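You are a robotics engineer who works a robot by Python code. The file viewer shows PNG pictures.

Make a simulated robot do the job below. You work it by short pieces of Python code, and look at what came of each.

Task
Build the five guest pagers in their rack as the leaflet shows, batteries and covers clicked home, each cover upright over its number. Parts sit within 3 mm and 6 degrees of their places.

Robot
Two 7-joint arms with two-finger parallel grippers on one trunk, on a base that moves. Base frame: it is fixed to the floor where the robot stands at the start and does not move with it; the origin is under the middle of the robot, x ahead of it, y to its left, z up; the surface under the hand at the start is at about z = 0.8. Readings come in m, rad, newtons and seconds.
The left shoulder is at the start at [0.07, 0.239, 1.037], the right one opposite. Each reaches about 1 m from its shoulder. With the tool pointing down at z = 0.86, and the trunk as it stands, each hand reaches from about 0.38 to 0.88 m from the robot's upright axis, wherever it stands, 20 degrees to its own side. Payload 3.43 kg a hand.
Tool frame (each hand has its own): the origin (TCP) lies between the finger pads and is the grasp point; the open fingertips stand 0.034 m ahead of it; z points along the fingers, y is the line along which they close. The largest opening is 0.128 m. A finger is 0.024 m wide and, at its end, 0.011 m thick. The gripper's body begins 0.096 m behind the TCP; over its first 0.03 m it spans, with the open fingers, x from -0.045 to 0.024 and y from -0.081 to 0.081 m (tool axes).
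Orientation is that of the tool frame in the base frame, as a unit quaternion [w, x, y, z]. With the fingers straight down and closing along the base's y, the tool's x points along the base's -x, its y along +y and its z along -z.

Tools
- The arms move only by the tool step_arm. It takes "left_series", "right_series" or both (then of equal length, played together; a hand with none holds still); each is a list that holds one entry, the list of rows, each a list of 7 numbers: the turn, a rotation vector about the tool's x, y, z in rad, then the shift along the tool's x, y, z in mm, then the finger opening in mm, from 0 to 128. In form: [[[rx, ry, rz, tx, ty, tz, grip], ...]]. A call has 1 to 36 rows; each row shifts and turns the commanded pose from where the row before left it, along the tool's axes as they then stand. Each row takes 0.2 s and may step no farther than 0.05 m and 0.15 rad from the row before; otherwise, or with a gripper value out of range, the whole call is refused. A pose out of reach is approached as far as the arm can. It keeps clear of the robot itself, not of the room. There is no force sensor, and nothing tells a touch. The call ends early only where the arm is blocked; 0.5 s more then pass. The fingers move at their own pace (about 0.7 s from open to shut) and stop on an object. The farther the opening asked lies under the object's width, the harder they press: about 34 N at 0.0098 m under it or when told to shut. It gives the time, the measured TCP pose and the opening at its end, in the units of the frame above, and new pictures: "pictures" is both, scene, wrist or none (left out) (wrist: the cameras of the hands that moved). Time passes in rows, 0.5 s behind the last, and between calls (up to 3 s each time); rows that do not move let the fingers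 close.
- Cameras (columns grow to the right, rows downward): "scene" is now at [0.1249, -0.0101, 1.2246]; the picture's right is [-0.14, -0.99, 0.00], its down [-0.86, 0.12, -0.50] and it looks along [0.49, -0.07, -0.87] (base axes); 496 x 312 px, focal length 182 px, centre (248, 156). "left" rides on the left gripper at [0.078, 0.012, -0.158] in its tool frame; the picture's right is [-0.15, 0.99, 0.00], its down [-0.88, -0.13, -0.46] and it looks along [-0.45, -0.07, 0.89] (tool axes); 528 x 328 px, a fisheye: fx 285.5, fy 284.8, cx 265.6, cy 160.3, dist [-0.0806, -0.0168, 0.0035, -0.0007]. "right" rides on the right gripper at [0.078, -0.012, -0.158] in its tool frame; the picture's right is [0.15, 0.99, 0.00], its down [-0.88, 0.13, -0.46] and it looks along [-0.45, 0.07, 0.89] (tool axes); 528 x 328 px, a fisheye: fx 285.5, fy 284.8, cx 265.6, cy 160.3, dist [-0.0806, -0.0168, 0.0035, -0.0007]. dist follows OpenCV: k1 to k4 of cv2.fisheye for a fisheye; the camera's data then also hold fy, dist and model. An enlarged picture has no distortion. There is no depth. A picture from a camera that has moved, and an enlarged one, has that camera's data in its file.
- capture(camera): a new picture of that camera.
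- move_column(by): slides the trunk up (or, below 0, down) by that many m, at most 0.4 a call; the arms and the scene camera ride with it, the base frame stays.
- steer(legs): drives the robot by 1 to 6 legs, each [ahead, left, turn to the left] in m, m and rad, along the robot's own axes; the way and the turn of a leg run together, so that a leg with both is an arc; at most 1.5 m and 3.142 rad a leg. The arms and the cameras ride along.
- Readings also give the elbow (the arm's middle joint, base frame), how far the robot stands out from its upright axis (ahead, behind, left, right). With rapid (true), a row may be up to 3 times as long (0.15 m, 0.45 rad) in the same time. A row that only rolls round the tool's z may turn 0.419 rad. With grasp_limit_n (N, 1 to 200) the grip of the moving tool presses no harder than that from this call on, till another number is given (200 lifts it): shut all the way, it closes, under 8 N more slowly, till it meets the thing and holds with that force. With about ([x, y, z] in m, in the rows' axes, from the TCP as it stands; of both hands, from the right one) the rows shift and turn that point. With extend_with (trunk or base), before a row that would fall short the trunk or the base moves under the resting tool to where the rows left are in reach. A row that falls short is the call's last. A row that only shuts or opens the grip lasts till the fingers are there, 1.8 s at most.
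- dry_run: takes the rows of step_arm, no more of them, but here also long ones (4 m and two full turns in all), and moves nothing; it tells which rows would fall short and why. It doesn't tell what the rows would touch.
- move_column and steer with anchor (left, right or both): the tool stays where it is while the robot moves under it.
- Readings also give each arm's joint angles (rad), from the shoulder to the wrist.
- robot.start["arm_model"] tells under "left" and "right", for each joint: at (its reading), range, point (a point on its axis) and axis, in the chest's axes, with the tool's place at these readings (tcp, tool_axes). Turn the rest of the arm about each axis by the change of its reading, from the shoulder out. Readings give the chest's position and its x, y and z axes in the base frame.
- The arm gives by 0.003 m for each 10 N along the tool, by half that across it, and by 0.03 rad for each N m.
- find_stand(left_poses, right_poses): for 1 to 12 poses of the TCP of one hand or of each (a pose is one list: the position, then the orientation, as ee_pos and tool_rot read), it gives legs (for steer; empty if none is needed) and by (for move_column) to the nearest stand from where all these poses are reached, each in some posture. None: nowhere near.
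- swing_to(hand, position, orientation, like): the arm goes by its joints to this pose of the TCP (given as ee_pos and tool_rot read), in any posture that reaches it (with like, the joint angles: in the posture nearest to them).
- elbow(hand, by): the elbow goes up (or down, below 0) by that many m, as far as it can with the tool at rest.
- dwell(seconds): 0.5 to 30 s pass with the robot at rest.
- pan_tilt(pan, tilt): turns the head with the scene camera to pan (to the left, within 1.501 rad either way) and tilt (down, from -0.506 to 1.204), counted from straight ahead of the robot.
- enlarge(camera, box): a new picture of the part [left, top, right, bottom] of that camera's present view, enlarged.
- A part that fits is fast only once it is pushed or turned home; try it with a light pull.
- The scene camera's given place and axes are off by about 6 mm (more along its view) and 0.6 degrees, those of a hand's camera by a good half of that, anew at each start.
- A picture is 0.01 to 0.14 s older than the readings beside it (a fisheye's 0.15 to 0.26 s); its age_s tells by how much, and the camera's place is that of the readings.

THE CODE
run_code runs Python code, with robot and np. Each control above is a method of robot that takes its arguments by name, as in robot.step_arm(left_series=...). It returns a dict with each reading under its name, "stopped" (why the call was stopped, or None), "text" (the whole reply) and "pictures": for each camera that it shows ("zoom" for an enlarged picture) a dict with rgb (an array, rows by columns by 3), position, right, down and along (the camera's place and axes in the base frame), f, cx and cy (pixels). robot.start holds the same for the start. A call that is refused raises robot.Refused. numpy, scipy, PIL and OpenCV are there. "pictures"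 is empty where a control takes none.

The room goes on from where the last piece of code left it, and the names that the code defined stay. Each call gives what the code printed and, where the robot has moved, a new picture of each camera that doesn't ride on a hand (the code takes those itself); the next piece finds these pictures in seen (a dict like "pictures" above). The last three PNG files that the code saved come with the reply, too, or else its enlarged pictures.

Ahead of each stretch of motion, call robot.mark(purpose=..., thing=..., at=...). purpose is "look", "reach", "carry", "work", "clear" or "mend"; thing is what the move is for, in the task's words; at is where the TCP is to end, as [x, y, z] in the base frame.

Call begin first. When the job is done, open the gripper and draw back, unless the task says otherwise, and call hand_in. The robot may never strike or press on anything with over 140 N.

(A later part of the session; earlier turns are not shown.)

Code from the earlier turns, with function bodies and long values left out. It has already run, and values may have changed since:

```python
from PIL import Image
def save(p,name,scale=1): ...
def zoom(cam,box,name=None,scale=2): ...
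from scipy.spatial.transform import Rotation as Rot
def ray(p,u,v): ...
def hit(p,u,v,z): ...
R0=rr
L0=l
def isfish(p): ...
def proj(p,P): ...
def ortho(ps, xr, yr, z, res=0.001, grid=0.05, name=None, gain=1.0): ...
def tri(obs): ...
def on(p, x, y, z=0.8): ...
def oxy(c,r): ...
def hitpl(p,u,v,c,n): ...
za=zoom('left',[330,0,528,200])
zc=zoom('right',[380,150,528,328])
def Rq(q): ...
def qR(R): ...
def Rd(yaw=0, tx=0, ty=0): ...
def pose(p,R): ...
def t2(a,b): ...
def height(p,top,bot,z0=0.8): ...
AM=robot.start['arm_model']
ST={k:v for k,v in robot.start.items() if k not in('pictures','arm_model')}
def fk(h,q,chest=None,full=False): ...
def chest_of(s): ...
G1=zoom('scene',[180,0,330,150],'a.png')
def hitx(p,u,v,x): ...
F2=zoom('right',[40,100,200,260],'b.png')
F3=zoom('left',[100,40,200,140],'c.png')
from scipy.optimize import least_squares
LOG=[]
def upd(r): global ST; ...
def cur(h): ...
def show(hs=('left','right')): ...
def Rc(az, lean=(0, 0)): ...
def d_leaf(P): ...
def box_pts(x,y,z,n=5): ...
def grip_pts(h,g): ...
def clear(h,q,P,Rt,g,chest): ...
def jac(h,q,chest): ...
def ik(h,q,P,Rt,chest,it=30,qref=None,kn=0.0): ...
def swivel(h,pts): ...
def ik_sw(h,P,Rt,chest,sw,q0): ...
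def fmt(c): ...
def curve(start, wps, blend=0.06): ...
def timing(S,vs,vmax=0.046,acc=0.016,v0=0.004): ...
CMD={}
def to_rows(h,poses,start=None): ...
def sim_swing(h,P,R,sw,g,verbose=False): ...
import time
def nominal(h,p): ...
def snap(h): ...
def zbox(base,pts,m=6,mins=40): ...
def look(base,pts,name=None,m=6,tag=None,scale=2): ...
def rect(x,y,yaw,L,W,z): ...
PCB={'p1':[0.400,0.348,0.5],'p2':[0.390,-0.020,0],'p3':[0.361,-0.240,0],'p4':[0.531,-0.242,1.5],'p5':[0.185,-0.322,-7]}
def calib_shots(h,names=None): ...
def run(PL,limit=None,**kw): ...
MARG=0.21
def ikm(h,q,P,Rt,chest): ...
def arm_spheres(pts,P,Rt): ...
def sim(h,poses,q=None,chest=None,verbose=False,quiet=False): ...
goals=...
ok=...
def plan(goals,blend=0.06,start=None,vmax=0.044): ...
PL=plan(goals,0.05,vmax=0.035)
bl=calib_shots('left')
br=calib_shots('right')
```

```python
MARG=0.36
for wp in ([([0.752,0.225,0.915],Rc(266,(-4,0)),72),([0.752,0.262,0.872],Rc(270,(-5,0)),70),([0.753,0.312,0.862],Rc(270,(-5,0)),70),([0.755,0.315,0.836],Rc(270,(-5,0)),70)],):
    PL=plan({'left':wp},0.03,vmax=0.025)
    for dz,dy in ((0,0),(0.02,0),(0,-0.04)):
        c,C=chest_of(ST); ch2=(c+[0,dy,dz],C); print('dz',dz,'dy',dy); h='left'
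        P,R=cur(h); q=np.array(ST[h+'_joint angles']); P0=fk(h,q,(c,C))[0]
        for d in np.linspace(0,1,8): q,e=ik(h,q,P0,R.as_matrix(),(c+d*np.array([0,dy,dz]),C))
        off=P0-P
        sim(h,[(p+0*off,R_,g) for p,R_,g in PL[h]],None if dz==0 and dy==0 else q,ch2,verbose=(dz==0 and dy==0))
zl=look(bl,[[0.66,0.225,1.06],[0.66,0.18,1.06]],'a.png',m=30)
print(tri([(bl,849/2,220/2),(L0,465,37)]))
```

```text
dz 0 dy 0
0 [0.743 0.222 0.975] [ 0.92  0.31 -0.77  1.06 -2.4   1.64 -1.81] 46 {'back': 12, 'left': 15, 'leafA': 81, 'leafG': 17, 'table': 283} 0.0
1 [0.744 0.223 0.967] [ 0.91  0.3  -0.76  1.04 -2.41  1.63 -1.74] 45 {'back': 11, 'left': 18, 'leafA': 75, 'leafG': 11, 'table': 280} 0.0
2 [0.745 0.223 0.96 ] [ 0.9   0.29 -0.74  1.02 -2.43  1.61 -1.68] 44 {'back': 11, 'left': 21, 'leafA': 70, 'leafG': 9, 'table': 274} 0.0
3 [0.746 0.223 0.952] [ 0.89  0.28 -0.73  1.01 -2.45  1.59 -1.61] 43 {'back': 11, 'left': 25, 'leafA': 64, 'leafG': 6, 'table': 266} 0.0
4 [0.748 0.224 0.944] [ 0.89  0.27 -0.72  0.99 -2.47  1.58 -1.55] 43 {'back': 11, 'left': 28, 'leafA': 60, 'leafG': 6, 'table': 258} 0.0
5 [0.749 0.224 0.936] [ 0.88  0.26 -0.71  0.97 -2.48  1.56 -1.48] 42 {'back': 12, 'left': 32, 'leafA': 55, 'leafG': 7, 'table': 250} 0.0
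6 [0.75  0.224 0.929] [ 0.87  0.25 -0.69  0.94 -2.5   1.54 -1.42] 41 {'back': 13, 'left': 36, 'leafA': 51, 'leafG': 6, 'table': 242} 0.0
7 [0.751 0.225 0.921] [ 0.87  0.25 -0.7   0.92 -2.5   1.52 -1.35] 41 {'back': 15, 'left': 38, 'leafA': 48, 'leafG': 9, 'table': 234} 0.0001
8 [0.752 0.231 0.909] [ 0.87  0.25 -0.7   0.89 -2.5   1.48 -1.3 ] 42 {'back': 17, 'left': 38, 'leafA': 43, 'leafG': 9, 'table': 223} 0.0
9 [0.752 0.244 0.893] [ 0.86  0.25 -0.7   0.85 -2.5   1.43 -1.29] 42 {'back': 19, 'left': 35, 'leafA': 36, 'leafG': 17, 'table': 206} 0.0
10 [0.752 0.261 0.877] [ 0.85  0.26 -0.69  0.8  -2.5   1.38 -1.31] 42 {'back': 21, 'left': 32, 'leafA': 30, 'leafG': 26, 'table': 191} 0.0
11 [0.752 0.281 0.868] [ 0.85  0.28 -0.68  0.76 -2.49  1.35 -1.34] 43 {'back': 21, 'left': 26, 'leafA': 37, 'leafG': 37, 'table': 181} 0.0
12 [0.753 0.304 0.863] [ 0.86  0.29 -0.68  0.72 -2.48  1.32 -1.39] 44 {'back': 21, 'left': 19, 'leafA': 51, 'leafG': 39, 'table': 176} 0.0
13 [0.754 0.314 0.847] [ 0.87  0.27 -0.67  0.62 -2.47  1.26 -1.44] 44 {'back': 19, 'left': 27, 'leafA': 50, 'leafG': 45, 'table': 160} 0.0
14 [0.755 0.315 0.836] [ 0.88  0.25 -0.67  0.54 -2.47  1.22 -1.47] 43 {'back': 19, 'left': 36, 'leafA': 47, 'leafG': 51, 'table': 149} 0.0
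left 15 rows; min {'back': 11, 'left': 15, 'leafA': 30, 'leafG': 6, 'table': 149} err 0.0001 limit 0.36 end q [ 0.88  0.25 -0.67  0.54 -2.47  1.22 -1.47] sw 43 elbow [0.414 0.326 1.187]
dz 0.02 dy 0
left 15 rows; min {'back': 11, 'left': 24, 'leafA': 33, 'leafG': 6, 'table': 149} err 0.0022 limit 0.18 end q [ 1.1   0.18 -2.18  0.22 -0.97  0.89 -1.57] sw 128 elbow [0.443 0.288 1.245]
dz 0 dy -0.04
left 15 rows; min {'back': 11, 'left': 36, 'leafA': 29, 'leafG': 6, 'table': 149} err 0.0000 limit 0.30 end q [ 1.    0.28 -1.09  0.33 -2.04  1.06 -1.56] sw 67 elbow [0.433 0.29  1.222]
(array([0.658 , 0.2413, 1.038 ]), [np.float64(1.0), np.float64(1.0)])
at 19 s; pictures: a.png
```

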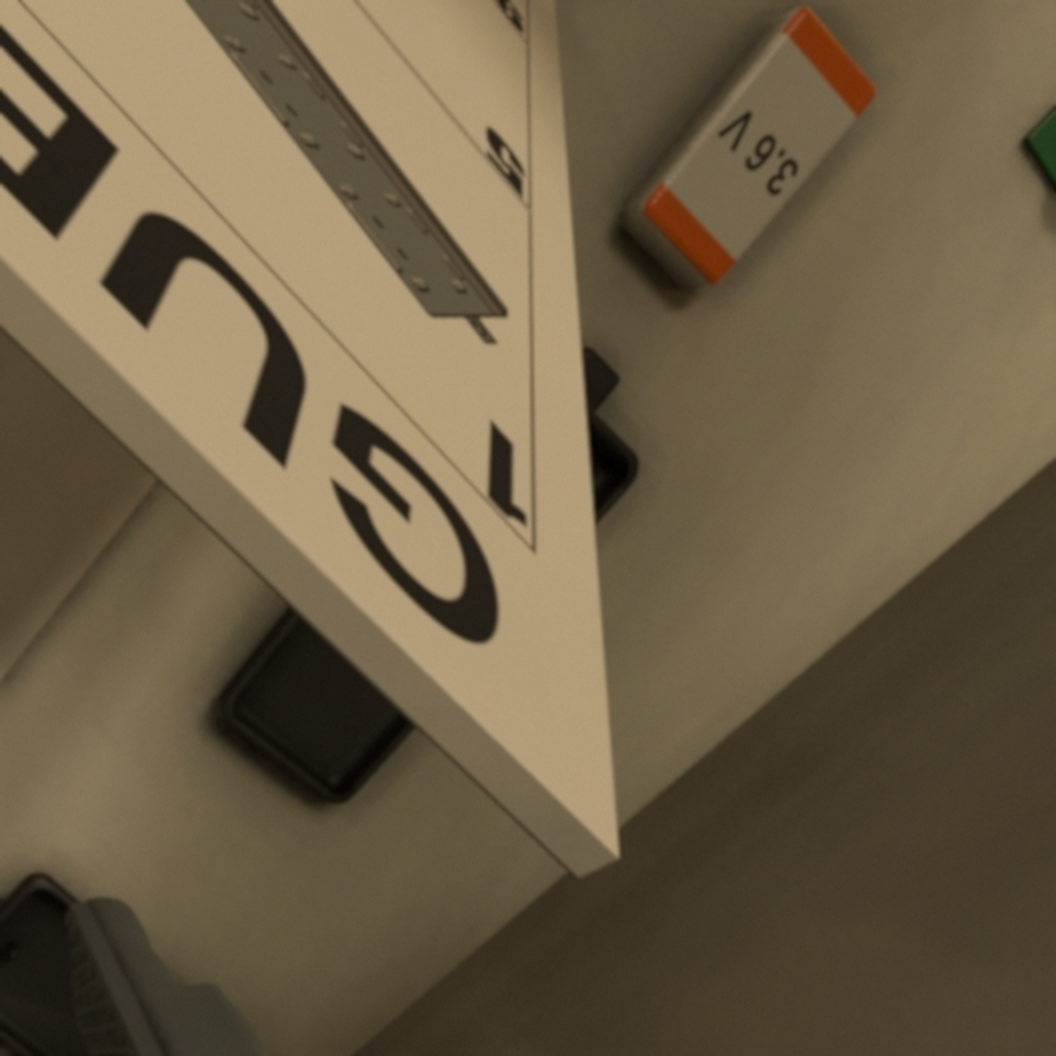

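```python
for i in range(3):
    p=robot.capture(camera='left'); print(p['pictures']['left']['position'],p['pictures']['left']['along'],p.get('left_ee_pos'))
def cam_at(h,s,base):
    T=np.array(s[h+'_ee_pos']); M=Rq(s[h+'_tool_rot']).as_matrix(); t0=np.array(robot.start[h+'_ee_pos']); M0=Rq(robot.start[h+'_tool_rot']).as_matrix()
    p=dict(base); p['position']=T+M@M0.T@(base['position']-t0)
    for k in ('right','down','along'): p[k]=M@M0.T@base[k]
    return p
sb=[s for s in LOG if abs(s['t']-11.9)<0.05][0]
Lb=cam_at('left',sb,L0)
zL=za
print(tri([(zl,619/2,857/2),(zL,572/2,660/2),(Lb,693/2,100/2)]))
print(tri([(zl,619/2,857/2),(zL,572/2,660/2),(Lb,693/2,100/2),(G1,137/2,513/2),(zc,515/2,328/2)]))
print(tri([(zl,619/2,857/2),(zc,515/2,328/2)]))
```

```text
[0.6744 0.1734 1.138 ] [ 0.3864  0.2926 -0.8747] None
[0.6744 0.1734 1.138 ] [ 0.3864  0.2926 -0.8747] None
[0.6744 0.1734 1.138 ] [ 0.3864  0.2926 -0.8747] None
(array([0.6605, 0.2275, 1.0561]), [np.float64(2.7), np.float64(3.0), np.float64(2.1)])
(array([0.6602, 0.2278, 1.0604]), [np.float64(1.1), np.float64(5.3), np.float64(3.1), np.float64(6.5), np.float64(0.9)])
(array([0.661 , 0.2283, 1.0605]), [np.float64(0.6), np.float64(0.6)])
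at 19 s; pictures: none, as the robot has not moved
```

```python
LB=np.array([0.510,0.228,0.802]); LV=np.array([0.661,0.228,1.060])-LB; LU=np.array([0.524,-0.203,0.802])-LB
def score(x,ret=False):
    wp=[([x[0],x[1],x[2]],Rc(x[3],(x[4],x[5])),72),([x[6],x[7],x[8]],Rc(x[9],(x[10],x[11])),70),([0.753,0.308,0.858],Rc(270,(-5,0)),70)]
    PL=plan({'left':wp},0.03,vmax=0.02)
    q,_,w,e=sim('left',PL['left'],quiet=True)
    if ret: return wp,w
    return min(w['back']+0.003,w['left'],w['leafA'],w['leafG'])
x=np.array([0.748,0.245,0.94,240,-2,0,0.753,0.27,0.885,262,-4,0.]); sg=np.array([.003,.008,.01,6,1,1.5,.003,.008,.008,4,1,1.5])
best=score(x); print(best); t0=time.time(); rng=np.random.default_rng(0)
while time.time()-t0<40:
    y=x+sg*rng.normal(size=12)*(rng.random(12)<0.5); s=score(y)
    if s>=best: best,x=s,y
print(best,x); wp,w=score(x,True); print(fmt(w))
```

```text
0.00976110104073253
0.013286986667676609 [  0.7442   0.2612   0.9269 263.6818  -0.0387   2.9126   0.7598   0.271    0.8725 260.0796  -6.2278   0.5792]
{'back': 10, 'left': 13, 'leafA': 36, 'leafG': 13, 'table': 171}
at 19 s; pictures: none, as the robot has not moved
```

```python
robot.mark(purpose='reach',thing='far shell (stand off the wall)',at=[0.753,0.315,0.885])
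r=upd(robot.steer(legs=[[0,-0.05,0]],anchor='both')); show()
r=upd(robot.move_column(by=0.02,anchor='both')); show()
CMD['left']=cur('left')+(76,); CMD['right']=cur('right')+(60,)
goals={'left':[([0.740,0.275,0.955],Rc(238,(-2,0)),74),([0.745,0.312,0.91],Rc(268,(-5,0)),70),([0.750,0.315,0.89],Rc(270,(-5,0)),70)],
'right':[([0.748,-0.345,0.915],Rc(90,(-6,0)),48),([0.757,-0.290,0.89],Rc(90,(-7,0)),44)]}
PL=plan(goals,0.03,vmax=0.03)
for h in PL: sim(h,PL[h],verbose=True)
```

```text
left [0.7386 0.2254 0.9824] cam az -132.2 z [ 0.0368  0.001  -0.9993] grip 0.0755 elbow [0.4068, 0.3362, 1.2085] q [0.922, 0.396, -0.771, 1.087, -2.347, 1.635, -1.906]
right [ 0.6584 -0.341   0.9615] cam az 112.2 z [ 0.0549 -0.0007 -0.9985] grip 0.0597 elbow [0.3778, -0.5399, 1.2728] q [1.068, 0.703, -1.379, 1.445, -1.974, 1.346, -1.211]
t 21.3 base [0.0029, -0.0471, 0.003] chest [0.0068, -0.0481, 1.4347] out [0.801, 0.299, 0.47, 0.572]
left [0.7382 0.2249 0.982 ] cam az -132.2 z [ 0.0368  0.001  -0.9993] grip 0.0755 elbow [0.403, 0.3316, 1.222] q [0.909, 0.386, -0.78, 1.049, -2.354, 1.595, -1.92]
right [ 0.6607 -0.3424  0.9606] cam az 112.2 z [ 0.0521 -0.0013 -0.9986] grip 0.0597 elbow [0.3786, -0.5355, 1.2815] q [1.045, 0.688, -1.384, 1.408, -1.986, 1.314, -1.225]
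t 22.3 base [0.0029, -0.0471, 0.003] chest [0.007, -0.0488, 1.4525] out [0.8, 0.299, 0.465, 0.567]
0 [0.739 0.237 0.975] [ 0.91  0.39 -0.77  1.02 -2.35  1.58 -1.91] 49 {'back': 16, 'left': 29, 'leafA': 78, 'leafG': 23, 'table': 289} 0.0
1 [0.739 0.259 0.964] [ 0.9   0.4  -0.75  0.98 -2.36  1.55 -1.88] 49 {'back': 15, 'left': 24, 'leafA': 72, 'leafG': 35, 'table': 277} 0.0
2 [0.74  0.276 0.953] [ 0.89  0.41 -0.73  0.94 -2.37  1.52 -1.84] 49 {'back': 15, 'left': 21, 'leafA': 70, 'leafG': 37, 'table': 267} 0.0
3 [0.741 0.284 0.945] [ 0.88  0.41 -0.71  0.91 -2.38  1.5  -1.77] 48 {'back': 16, 'left': 21, 'leafA': 68, 'leafG': 28, 'table': 258} 0.0
4 [0.742 0.29  0.937] [ 0.87  0.41 -0.7   0.89 -2.39  1.47 -1.7 ] 48 {'back': 17, 'left': 22, 'leafA': 67, 'leafG': 21, 'table': 251} 0.0
5 [0.743 0.296 0.929] [ 0.86  0.4  -0.68  0.87 -2.41  1.45 -1.64] 47 {'back': 19, 'left': 22, 'leafA': 66, 'leafG': 17, 'table': 243} 0.0
6 [0.744 0.303 0.921] [ 0.85  0.4  -0.66  0.85 -2.42  1.42 -1.57] 46 {'back': 22, 'left': 23, 'leafA': 66, 'leafG': 19, 'table': 235} 0.0
7 [0.745 0.309 0.914] [ 0.85  0.4  -0.65  0.82 -2.43  1.4  -1.5 ] 46 {'back': 25, 'left': 25, 'leafA': 67, 'leafG': 26, 'table': 227} 0.0
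8 [0.748 0.314 0.9  ] [ 0.85  0.38 -0.64  0.75 -2.45  1.35 -1.48] 45 {'back': 25, 'left': 33, 'leafA': 68, 'leafG': 33, 'table': 213} 0.0
9 [0.75  0.315 0.89 ] [ 0.87  0.36 -0.64  0.68 -2.45  1.32 -1.49] 45 {'back': 24, 'left': 40, 'leafA': 68, 'leafG': 36, 'table': 203} 0.0
left 10 rows; min {'back': 15, 'left': 21, 'leafA': 66, 'leafG': 17, 'table': 203} err 0.0000 limit 0.41 end q [ 0.87  0.36 -0.64  0.68 -2.45  1.32 -1.49] sw 45 elbow [0.401 0.322 1.207]
0 [ 0.668 -0.343  0.957] [ 1.04  0.67 -1.38  1.37 -1.98  1.31 -1.22] 83 {'back': 91, 'left': 692, 'leafA': 123, 'leafG': 75, 'table': 270} 0.0
1 [ 0.681 -0.343  0.95 ] [ 1.04  0.64 -1.37  1.3  -1.99  1.29 -1.19] 83 {'back': 80, 'left': 691, 'leafA': 120, 'leafG': 61, 'table': 263} 0.0
2 [ 0.697 -0.343  0.941] [ 1.04  0.61 -1.36  1.22 -1.99  1.27 -1.17] 82 {'back': 67, 'left': 690, 'leafA': 117, 'leafG': 50, 'table': 255} 0.0
3 [ 0.713 -0.344  0.933] [ 1.04  0.57 -1.35  1.14 -1.99  1.25 -1.15] 81 {'back': 54, 'left': 688, 'leafA': 116, 'leafG': 46, 'table': 247} 0.0
4 [ 0.729 -0.344  0.925] [ 1.04  0.53 -1.34  1.04 -1.99  1.22 -1.13] 80 {'back': 42, 'left': 687, 'leafA': 117, 'leafG': 43, 'table': 238} 0.0
5 [ 0.742 -0.34   0.916] [ 1.04  0.48 -1.33  0.95 -2.    1.2  -1.11] 79 {'back': 32, 'left': 685, 'leafA': 114, 'leafG': 39, 'table': 229} 0.0
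6 [ 0.75  -0.328  0.908] [ 1.04  0.44 -1.33  0.89 -2.    1.17 -1.1 ] 79 {'back': 26, 'left': 675, 'leafA': 103, 'leafG': 33, 'table': 221} 0.0
7 [ 0.754 -0.31   0.899] [ 1.03  0.39 -1.33  0.85 -2.02  1.16 -1.09] 78 {'back': 23, 'left': 657, 'leafA': 86, 'leafG': 24, 'table': 212} 0.0
8 [ 0.756 -0.296  0.893] [ 1.03  0.36 -1.34  0.82 -2.03  1.14 -1.09] 77 {'back': 21, 'left': 643, 'leafA': 74, 'leafG': 24, 'table': 206} 0.0
9 [ 0.757 -0.29   0.89 ] [ 1.03  0.35 -1.34  0.81 -2.03  1.14 -1.08] 77 {'back': 20, 'left': 637, 'leafA': 69, 'leafG': 25, 'table': 203} 0.0
right 10 rows; min {'back': 20, 'left': 637, 'leafA': 69, 'leafG': 24, 'table': 203} err 0.0000 limit 0.70 end q [ 1.03  0.35 -1.34  0.81 -2.03  1.14 -1.08] sw 77 elbow [ 0.432 -0.405  1.244]
at 22 s; pictures: scene
```

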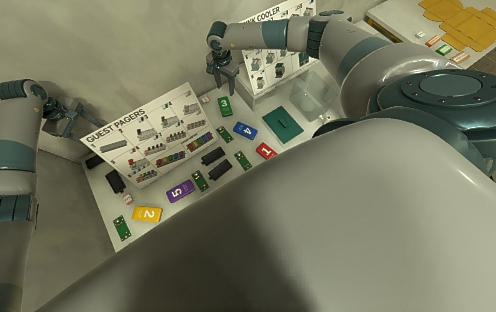

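```python
r=run(PL); show()
bl=snap('left'); br=snap('right'); save(bl,'a.png',2); save(br,'b.png',2)
print(nominal('left',bl)[0],nominal('right',br)[0])
```

```text
left err mm [ 0.7  0.7 -0.8] deg [0.15 0.3  0.25] grip 0.0703 elbow [0.3973, 0.3216, 1.2038] q [0.864, 0.363, -0.649, 0.696, -2.443, 1.316, -1.471]
right err mm [0.9 1.2 0.5] deg [-0.17  0.02  0.07] grip 0.0447 elbow [0.4301, -0.4023, 1.2456] q [1.031, 0.351, -1.347, 0.813, -2.028, 1.134, -1.079]
left [0.7507 0.3157 0.8892] cam az -89.8 z [ 0.082   0.003  -0.9966] grip 0.0703 elbow [0.3973, 0.3216, 1.2038] q [0.864, 0.363, -0.649, 0.696, -2.443, 1.316, -1.471]
right [ 0.7579 -0.2888  0.8905] cam az 90.1 z [ 0.1214 -0.0027 -0.9926] grip 0.0447 elbow [0.4301, -0.4023, 1.2456] q [1.031, 0.351, -1.347, 0.813, -2.028, 1.134, -1.079]
t 25.9 base [0.0029, -0.0471, 0.003] chest [0.0072, -0.048, 1.4535] out [0.81, 0.299, 0.453, 0.435]
[ 0.0763  0.012  -0.159 ] [ 0.0776 -0.0122 -0.1595]
at 26 s; pictures: scene, a.png, b.png
```

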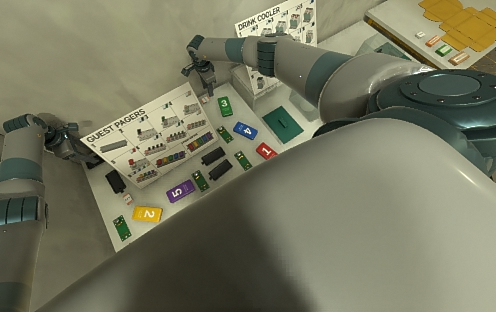

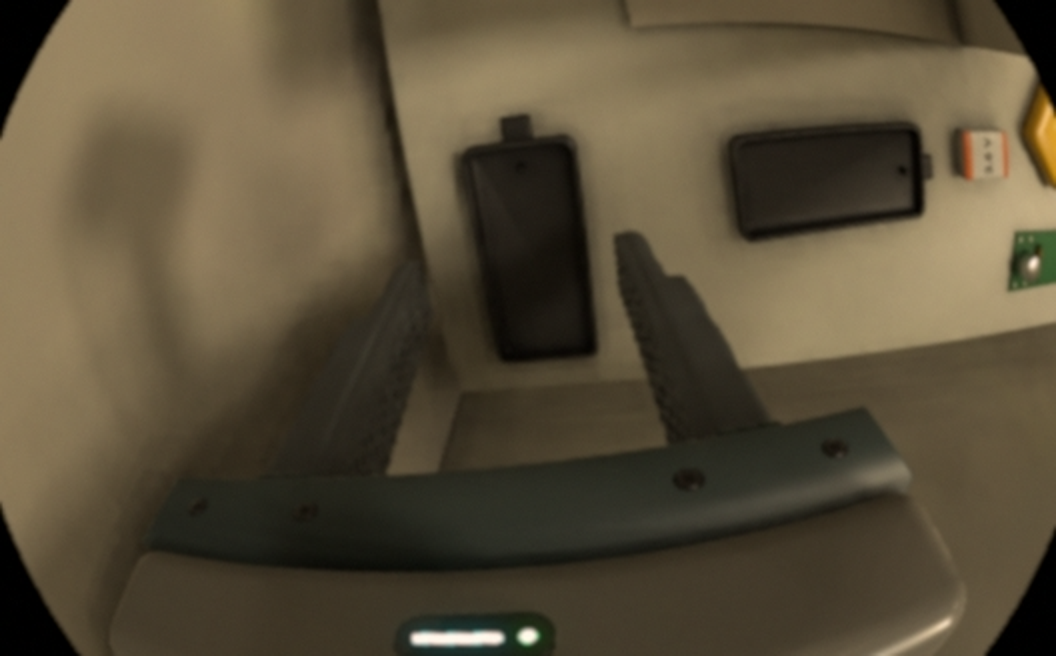

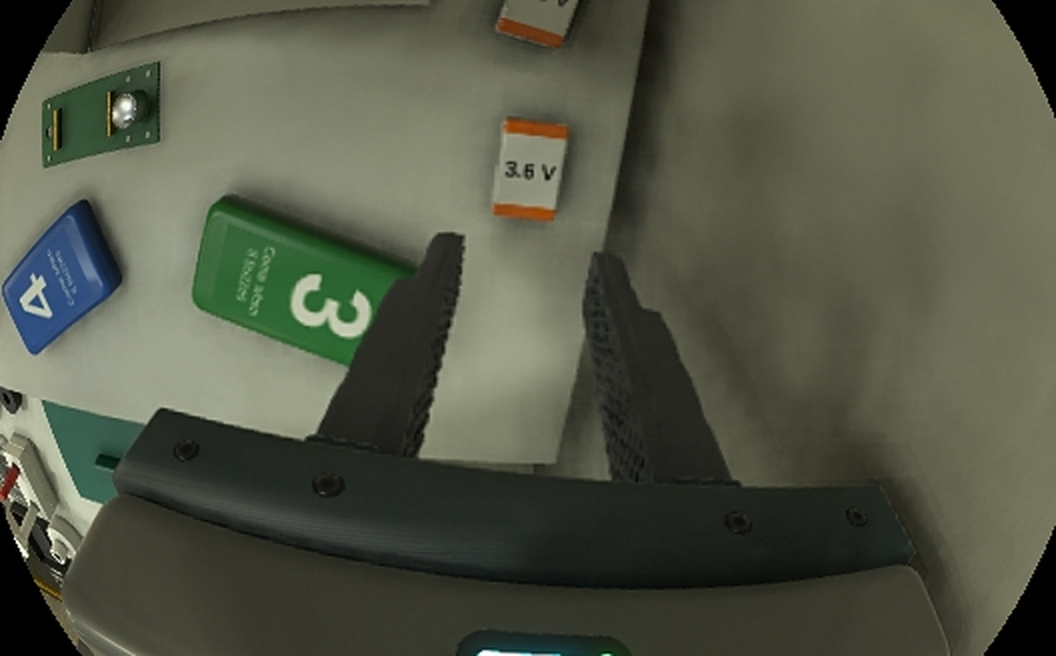

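```python
r=upd(robot.dwell(seconds=0.5)); show()
bl=snap('left'); br=snap('right')
print(nominal('left',bl),nominal('right',br))
ZL=zoom('left',[190,45,340,195],'a.png'); ZR=zoom('right',[195,45,325,175],'b.png')
for z_,b_ in ((ZL,bl),(ZR,br)):
    for k in ('h','t','tool','grip'): z_[k]=b_[k]
print({k:v for k,v in ZL.items() if k!='rgb'})
look(br,rect(*PCB['p4'],0.11,0.05,0.802),tag='p4')
```

```text
left [0.7507 0.3153 0.8892] cam az -89.8 z [ 0.082   0.003  -0.9966] grip 0.0703 elbow [0.3973, 0.3216, 1.2038] q [0.864, 0.363, -0.649, 0.698, -2.443, 1.316, -1.471]
right [ 0.7579 -0.2889  0.8905] cam az 90.1 z [ 0.1214 -0.0027 -0.9926] grip 0.0447 elbow [0.4301, -0.4023, 1.2456] q [1.031, 0.351, -1.347, 0.813, -2.028, 1.134, -1.079]
t 26.4 base [0.0029, -0.0471, 0.003] chest [0.0073, -0.048, 1.4535] out [0.81, 0.299, 0.453, 0.435]
(array([ 0.0764,  0.012 , -0.1591]), array([[-0.1465, -0.8791, -0.4536],
       [ 0.9892, -0.1294, -0.0686],
       [ 0.0017, -0.4588,  0.8886]])) (array([ 0.0777, -0.0122, -0.1595]), array([[ 0.1473, -0.8806, -0.4503],
       [ 0.9891,  0.1305,  0.0684],
       [-0.0014, -0.4555,  0.8903]]))
{'position': array([0.726 , 0.2384, 1.0466]), 'right': array([-0.9864,  0.1424, -0.0824]), 'down': array([0.0875, 0.8782, 0.4702]), 'along': array([ 0.1392,  0.4565, -0.8788]), 'f': 903.1, 'cx': 266.1, 'cy': 410.2, 'age_s': 0.227, 'h': 'left', 't': 26.4, 'tool': (array([0.7507, 0.3153, 0.8892]), Rotation.from_matrix(array([[ 0.0044, -0.9966,  0.082 ],
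                            [-1.    , -0.0041,  0.003 ],
                            [-0.0027, -0.082 , -0.9966]]))), 'grip': 0.0703}
at 26 s; pictures: scene, a.png, b.png
```

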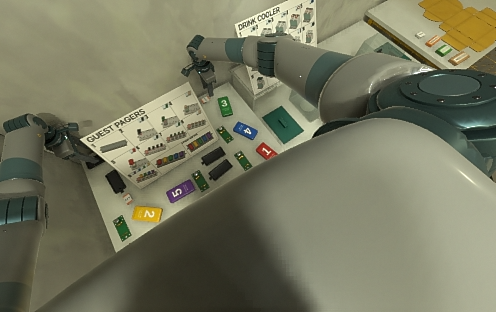

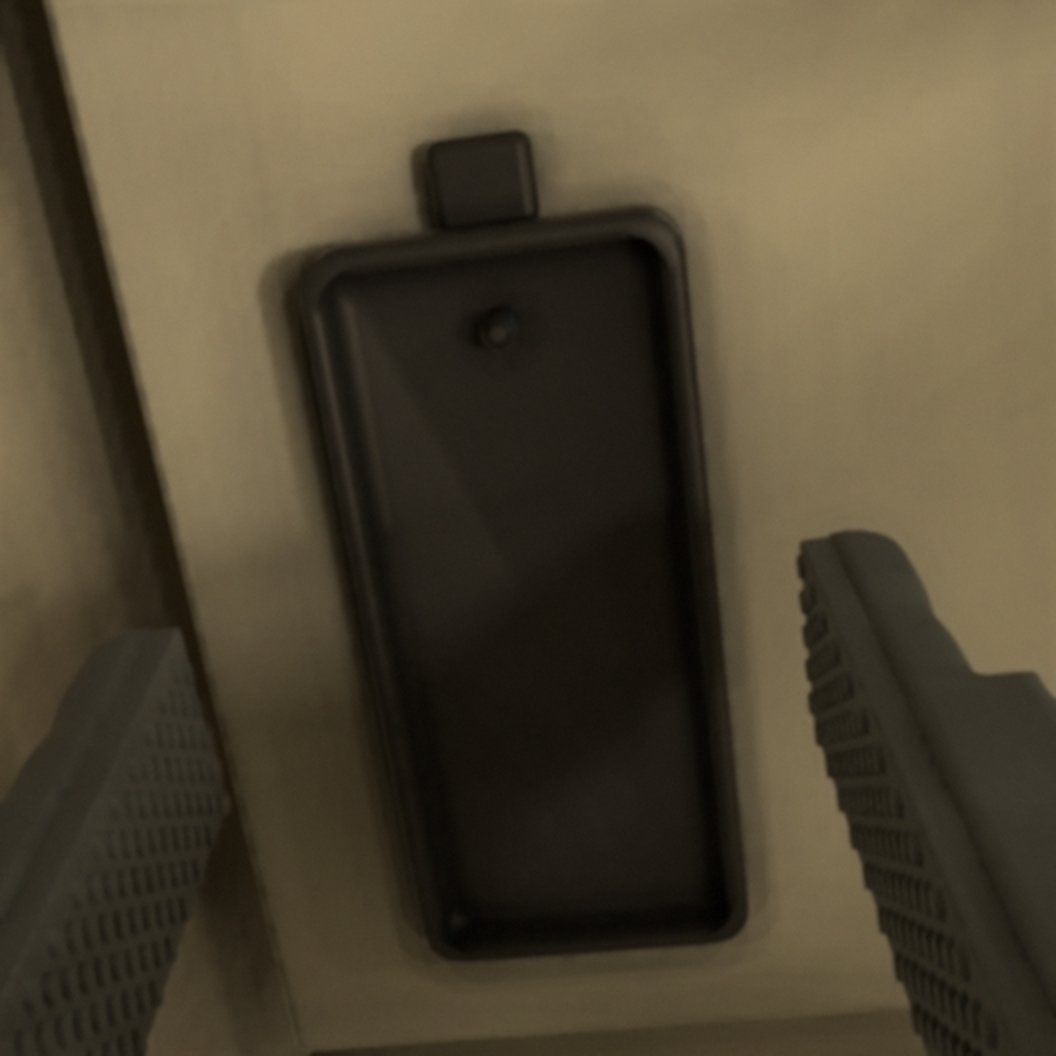

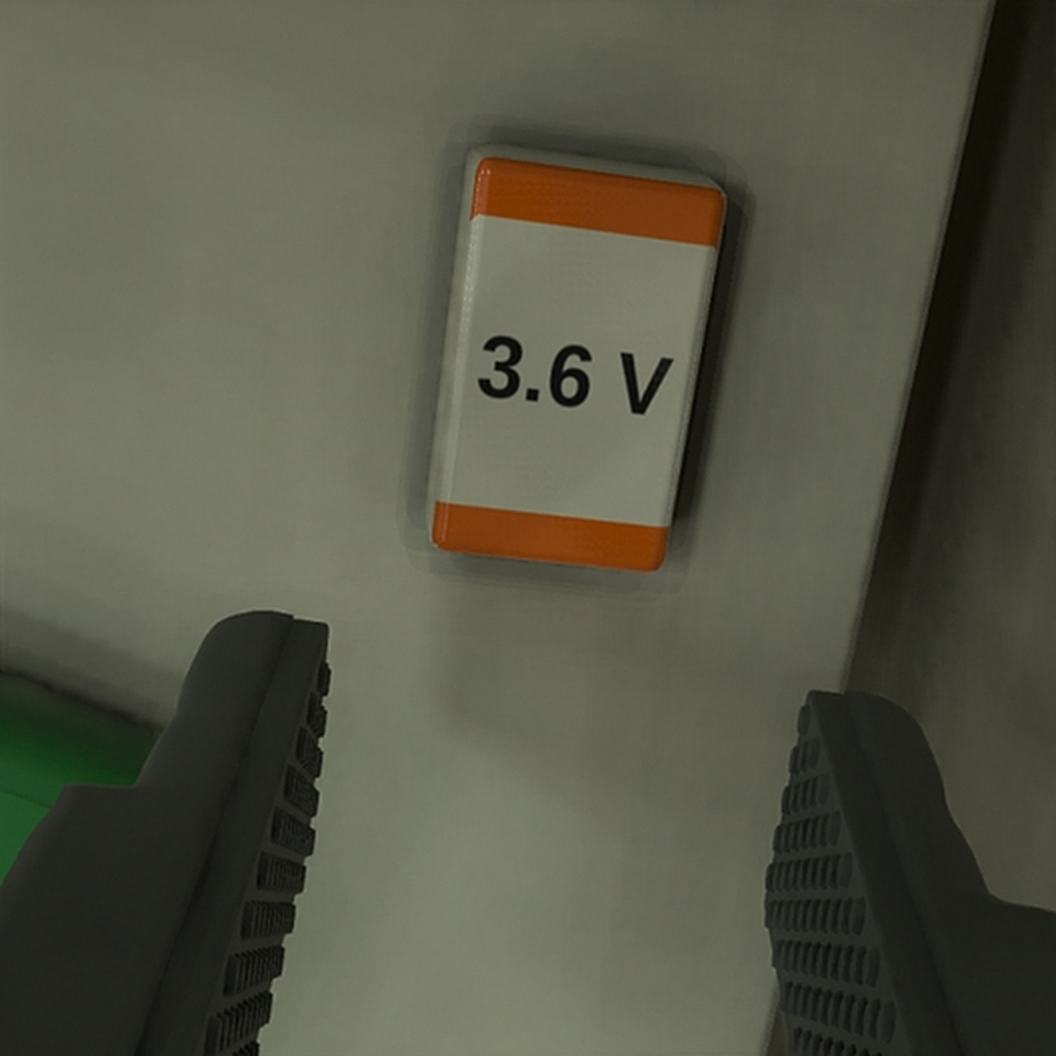

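```python
def tile(ims,name,cols=2):
    ims=[Image.fromarray(i['rgb']) if isinstance(i,dict) else i for i in ims]; w=max(i.width for i in ims); h=max(i.height for i in ims); rows=(len(ims)+cols-1)//cols
    T=Image.new('RGB',(w*cols,h*rows))
    for k,i in enumerate(ims): T.paste(i,((k%cols)*w,(k//cols)*h))
    T.save(name); return T
def bright(p,g=1.6):
    q=dict(p); q['rgb']=(255*(p['rgb']/255.)**(1/g)).astype(np.uint8); return q
def zb(base,box):
    z=robot.enlarge(camera=base['h'],box=box)['pictures']['zoom']
    for k in ('h','t','tool','grip'): z[k]=base[k]
    return z
CF=[zb(bl,[180,120,240,180]),zb(bl,[290,105,350,165]),zb(br,[195,105,255,165]),zb(br,[275,115,335,175])]
tile([bright(c) for c in CF],'a.png')
CS=[zb(bl,[85,225,170,280]),zb(bl,[330,205,435,260]),zb(br,[80,205,180,260]),zb(br,[355,240,440,285])]
tile([bright(c) for c in CS],'b.png')
```

```text
at 26 s; pictures: a.png, b.png
```

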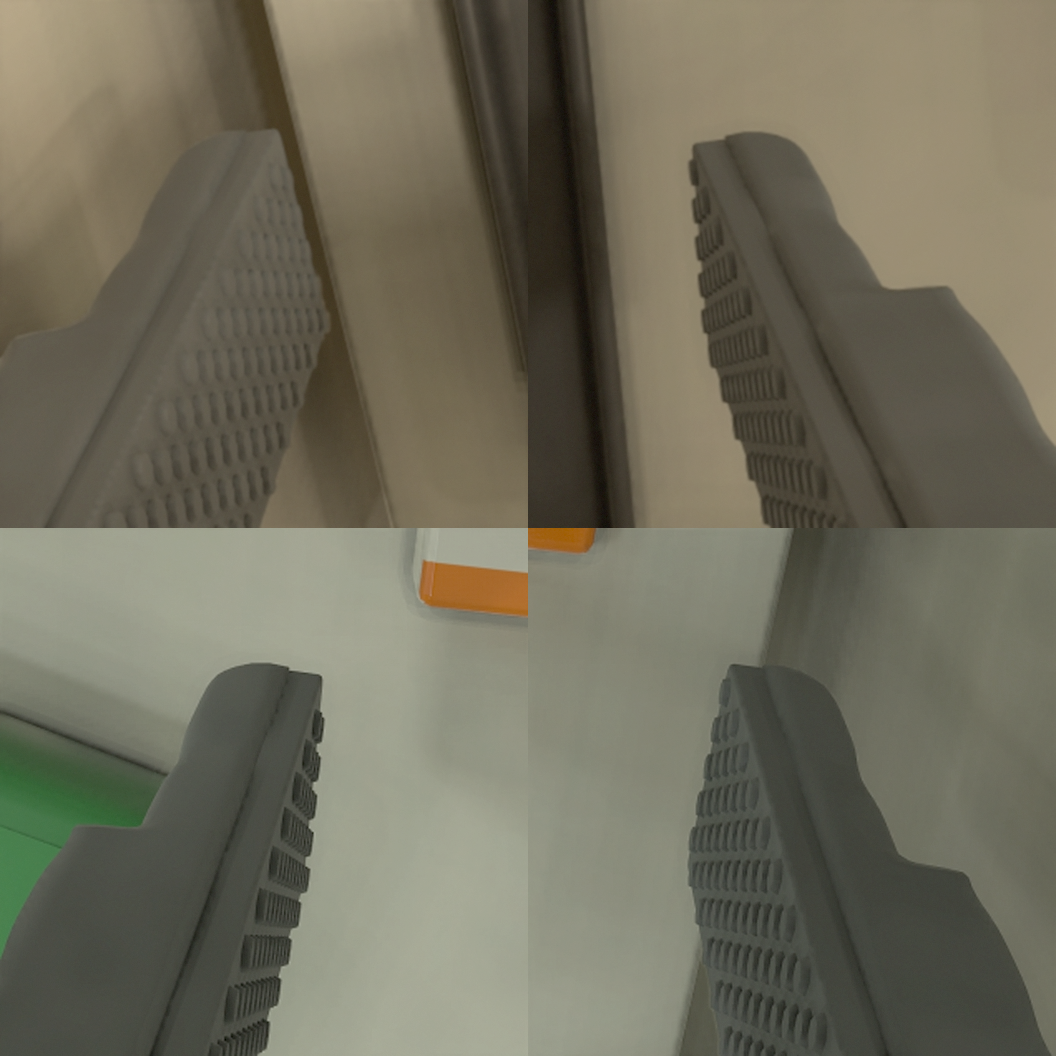

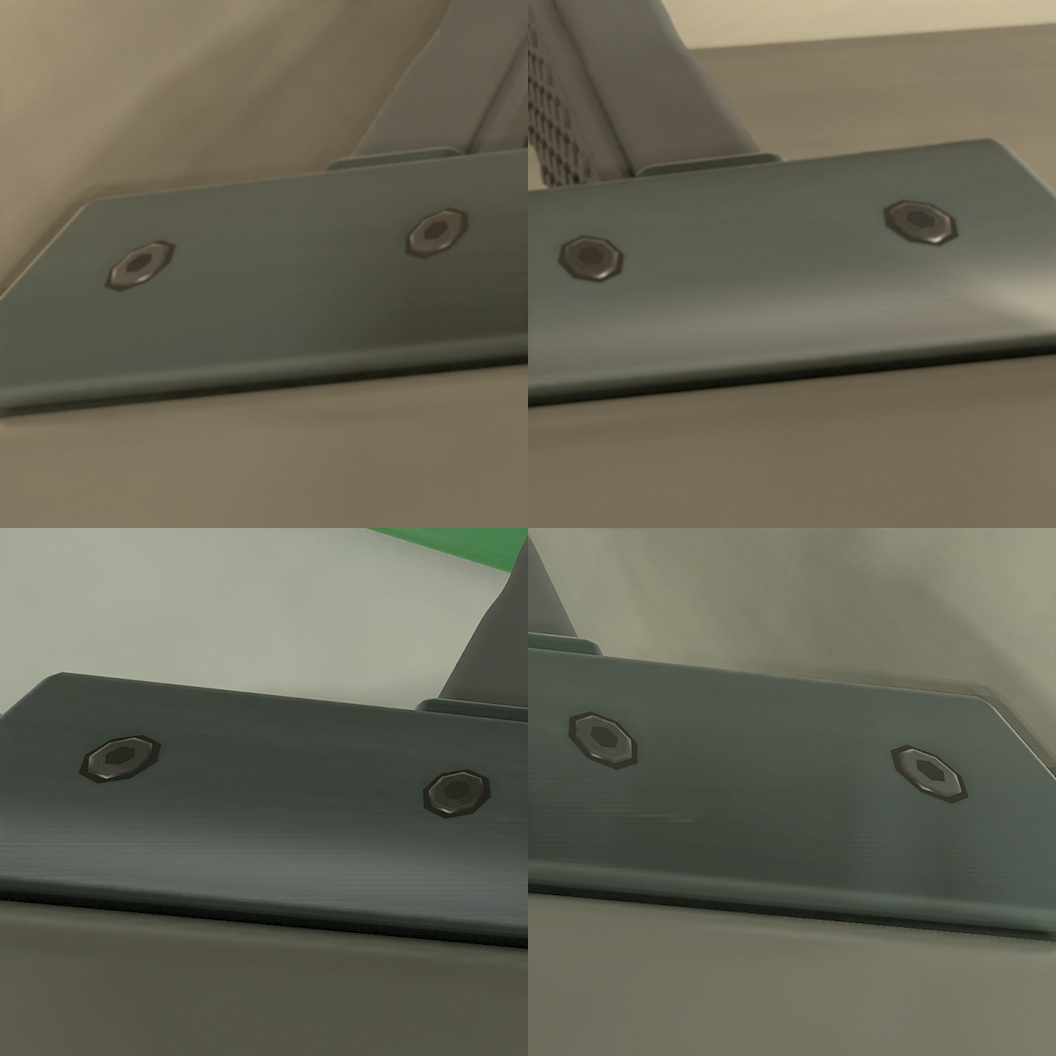

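```python
def nomcam(h):
    s=1 if h=='left' else -1; a=np.radians(8.41); t=np.radians(27.1)
    r=np.array([-s*np.sin(a),np.cos(a),0]); f=np.array([-np.cos(a),-s*np.sin(a),0]); zz=np.array([0,0,1.])
    return np.array([0.078,s*0.012,-0.158]),np.array([r,np.cos(t)*f-np.sin(t)*zz,np.sin(t)*f+np.cos(t)*zz]).T
print(nomcam('left'),nomcam('right'))
def camT(h,x):
    c,M=nomcam(h); return c+x[:3],Rot.from_rotvec(x[3:6]).as_matrix()@M
def intool(p,h,x):
    c,M=camT(h,x); q=dict(p); q['position']=c; q['right'],q['down'],q['along']=M.T; return q
tipobs=[('left',CF[0],277,130,-1,70.3),('left',CF[1],166,145,1,70.3),('right',CF[2],321,147,-1,44.7),('right',CF[3],203,136,1,44.7),
 ('right',F2,957/2,216/2,-1,128),('right',R0,703/2,271/2,1,128),('left',F3,866/2,983/2,-1,128),('left',za,241/2,870/2,1,128)]
farobs=[('left',CF[0],330,322,-1,70.3),('right',CF[3],161,340,1,44.7),('right',F2,961/2,305/2,-1,128)]
scr=[('left',CS[0],139,264,-2),('left',CS[0],436,230,-1),('left',CS[1],62,257,1),('left',CS[1],392,221,2),('right',CS[2],120,229,-2),('right',CS[2],456,263,-1),('right',CS[3],75,210,1),('right',CS[3],402,243,2)]
rail=[('left',CS[0],90,198,-1),('left',CS[1],464,139,1),('right',CS[2],58,145,-1),('right',CS[3],452,169,1)]
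def off(p,h,x,u,v,X):
    o,d=ray(intool(p,h,x),u,v); w=np.array(X)-o; return (w-d*(w@d))*1000
def res_fingers(x,verbose=False):
    X={'left':x[:6],'right':x[6:12]}; dl,xt,zt,y1,y2,xs,zs,xr,yr,zr=x[12:22]; out=[]
    for h,p,u,v,s,g in tipobs:
        e=off(p,h,X[h],u,v,[xt,s*(g/2000+dl),zt]); out+=list(e/(0.2 if p['f']>400 else 0.6))
        if verbose: print('tip',h,g,s,e.round(2))
    for h,p,u,v,s,g in farobs:
        e=off(p,h,X[h],u,v,[-xt+0.0005,s*(g/2000),zt-0.001]); out+=list(e/1.0)
        if verbose: print('far',h,g,s,e.round(2))
    for h,p,u,v,k in scr:
        e=off(p,h,X[h],u,v,[xs,np.sign(k)*(y1 if abs(k)==1 else y2),zs]); out+=list(e/0.06)
        if verbose: print('scr',h,k,e.round(2))
    for h,p,u,v,k in rail:
        e=off(p,h,X[h],u,v,[xr,k*yr,zr]); out+=list(e/0.2)
        if verbose: print('rail',h,k,e.round(2))
    out+=list(x[[0,1,2,6,7,8]]/0.002)+list(x[[3,4,5,9,10,11]]/np.radians(0.25))
    out+=[(dl-0.0007)/0.001,(xt-0.0118)/0.0004,(zt-0.0335)/0.0005,(xs-0.022)/0.005,(zs+0.105)/0.005,(zr+0.096)/0.001,(xr-0.02)/0.005]
    return np.array(out)
x0=np.r_[np.zeros(12),0.0007,0.012,0.034,0.03,0.055,0.022,-0.105,0.02,0.066,-0.096]
s=least_squares(res_fingers,x0,x_scale=0.001); xf=s.x; res_fingers(xf,True)
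print('L',xf[:3]*1000,np.degrees(xf[3:6]),'R',xf[6:9]*1000,np.degrees(xf[9:12]),xf[12:]*1000, s.cost)
sd=np.sqrt(np.diag(np.linalg.inv(s.jac.T@s.jac))); print(sd[:3]*1000,np.degrees(sd[3:6]))
```

```text
(array([ 0.078,  0.012, -0.158]), array([[-0.1463, -0.8806, -0.4506],
       [ 0.9892, -0.1302, -0.0666],
       [ 0.    , -0.4555,  0.8902]])) (array([ 0.078, -0.012, -0.158]), array([[ 0.1463, -0.8806, -0.4506],
       [ 0.9892,  0.1302,  0.0666],
       [ 0.    , -0.4555,  0.8902]]))
tip left 70.3 -1 [-0.05 -0.07 -0.04]
tip left 70.3 1 [-0.05  0.17 -0.04]
tip right 44.7 -1 [-0.09  0.16 -0.02]
tip right 44.7 1 [-0.03 -0.11  0.01]
tip right 128 -1 [0.15 0.02 0.06]
tip right 128 1 [ 0.37 -0.49  0.32]
tip left 128 -1 [ 0.01 -0.11 -0.04]
tip left 128 1 [ 1.04 -0.17  0.41]
far left 70.3 -1 [ 0.47 -0.23  0.16]
far right 44.7 1 [ 0.9  -0.54  0.52]
far right 128 -1 [-3.29  0.19 -1.41]
scr left -2 [0.04 0.   0.04]
scr left -1 [-0.03 -0.02 -0.05]
scr left 1 [ 0.    0.01 -0.  ]
scr left 2 [ 0. -0.  0.]
scr right -2 [ 0.02 -0.02  0.01]
scr right -1 [-0.02  0.02 -0.01]
scr right 1 [ 0.01 -0.    0.01]
scr right 2 [-0.02 -0.01 -0.01]
rail left -1 [-0.12  0.13  0.06]
rail left 1 [ 0.02 -0.01  0.03]
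rail right -1 [ 0.04 -0.04  0.01]
rail right 1 [ 0.05  0.11 -0.08]
L [ 1.0928  2.8094 -2.8304] [-0.0882  0.0693 -0.1049] R [-0.5253  2.5713  1.6515] [-0.1286 -0.0608  0.2324] [   0.6912   11.1455   33.6167   28.9489   52.7762   22.6726 -104.3908   22.413    62.7835  -96.1965] 19.046219311953916
[0.6489 0.3408 0.7778] [0.0739 0.1648 0.0765]
at 26 s; pictures: none, as the robot has not moved
```

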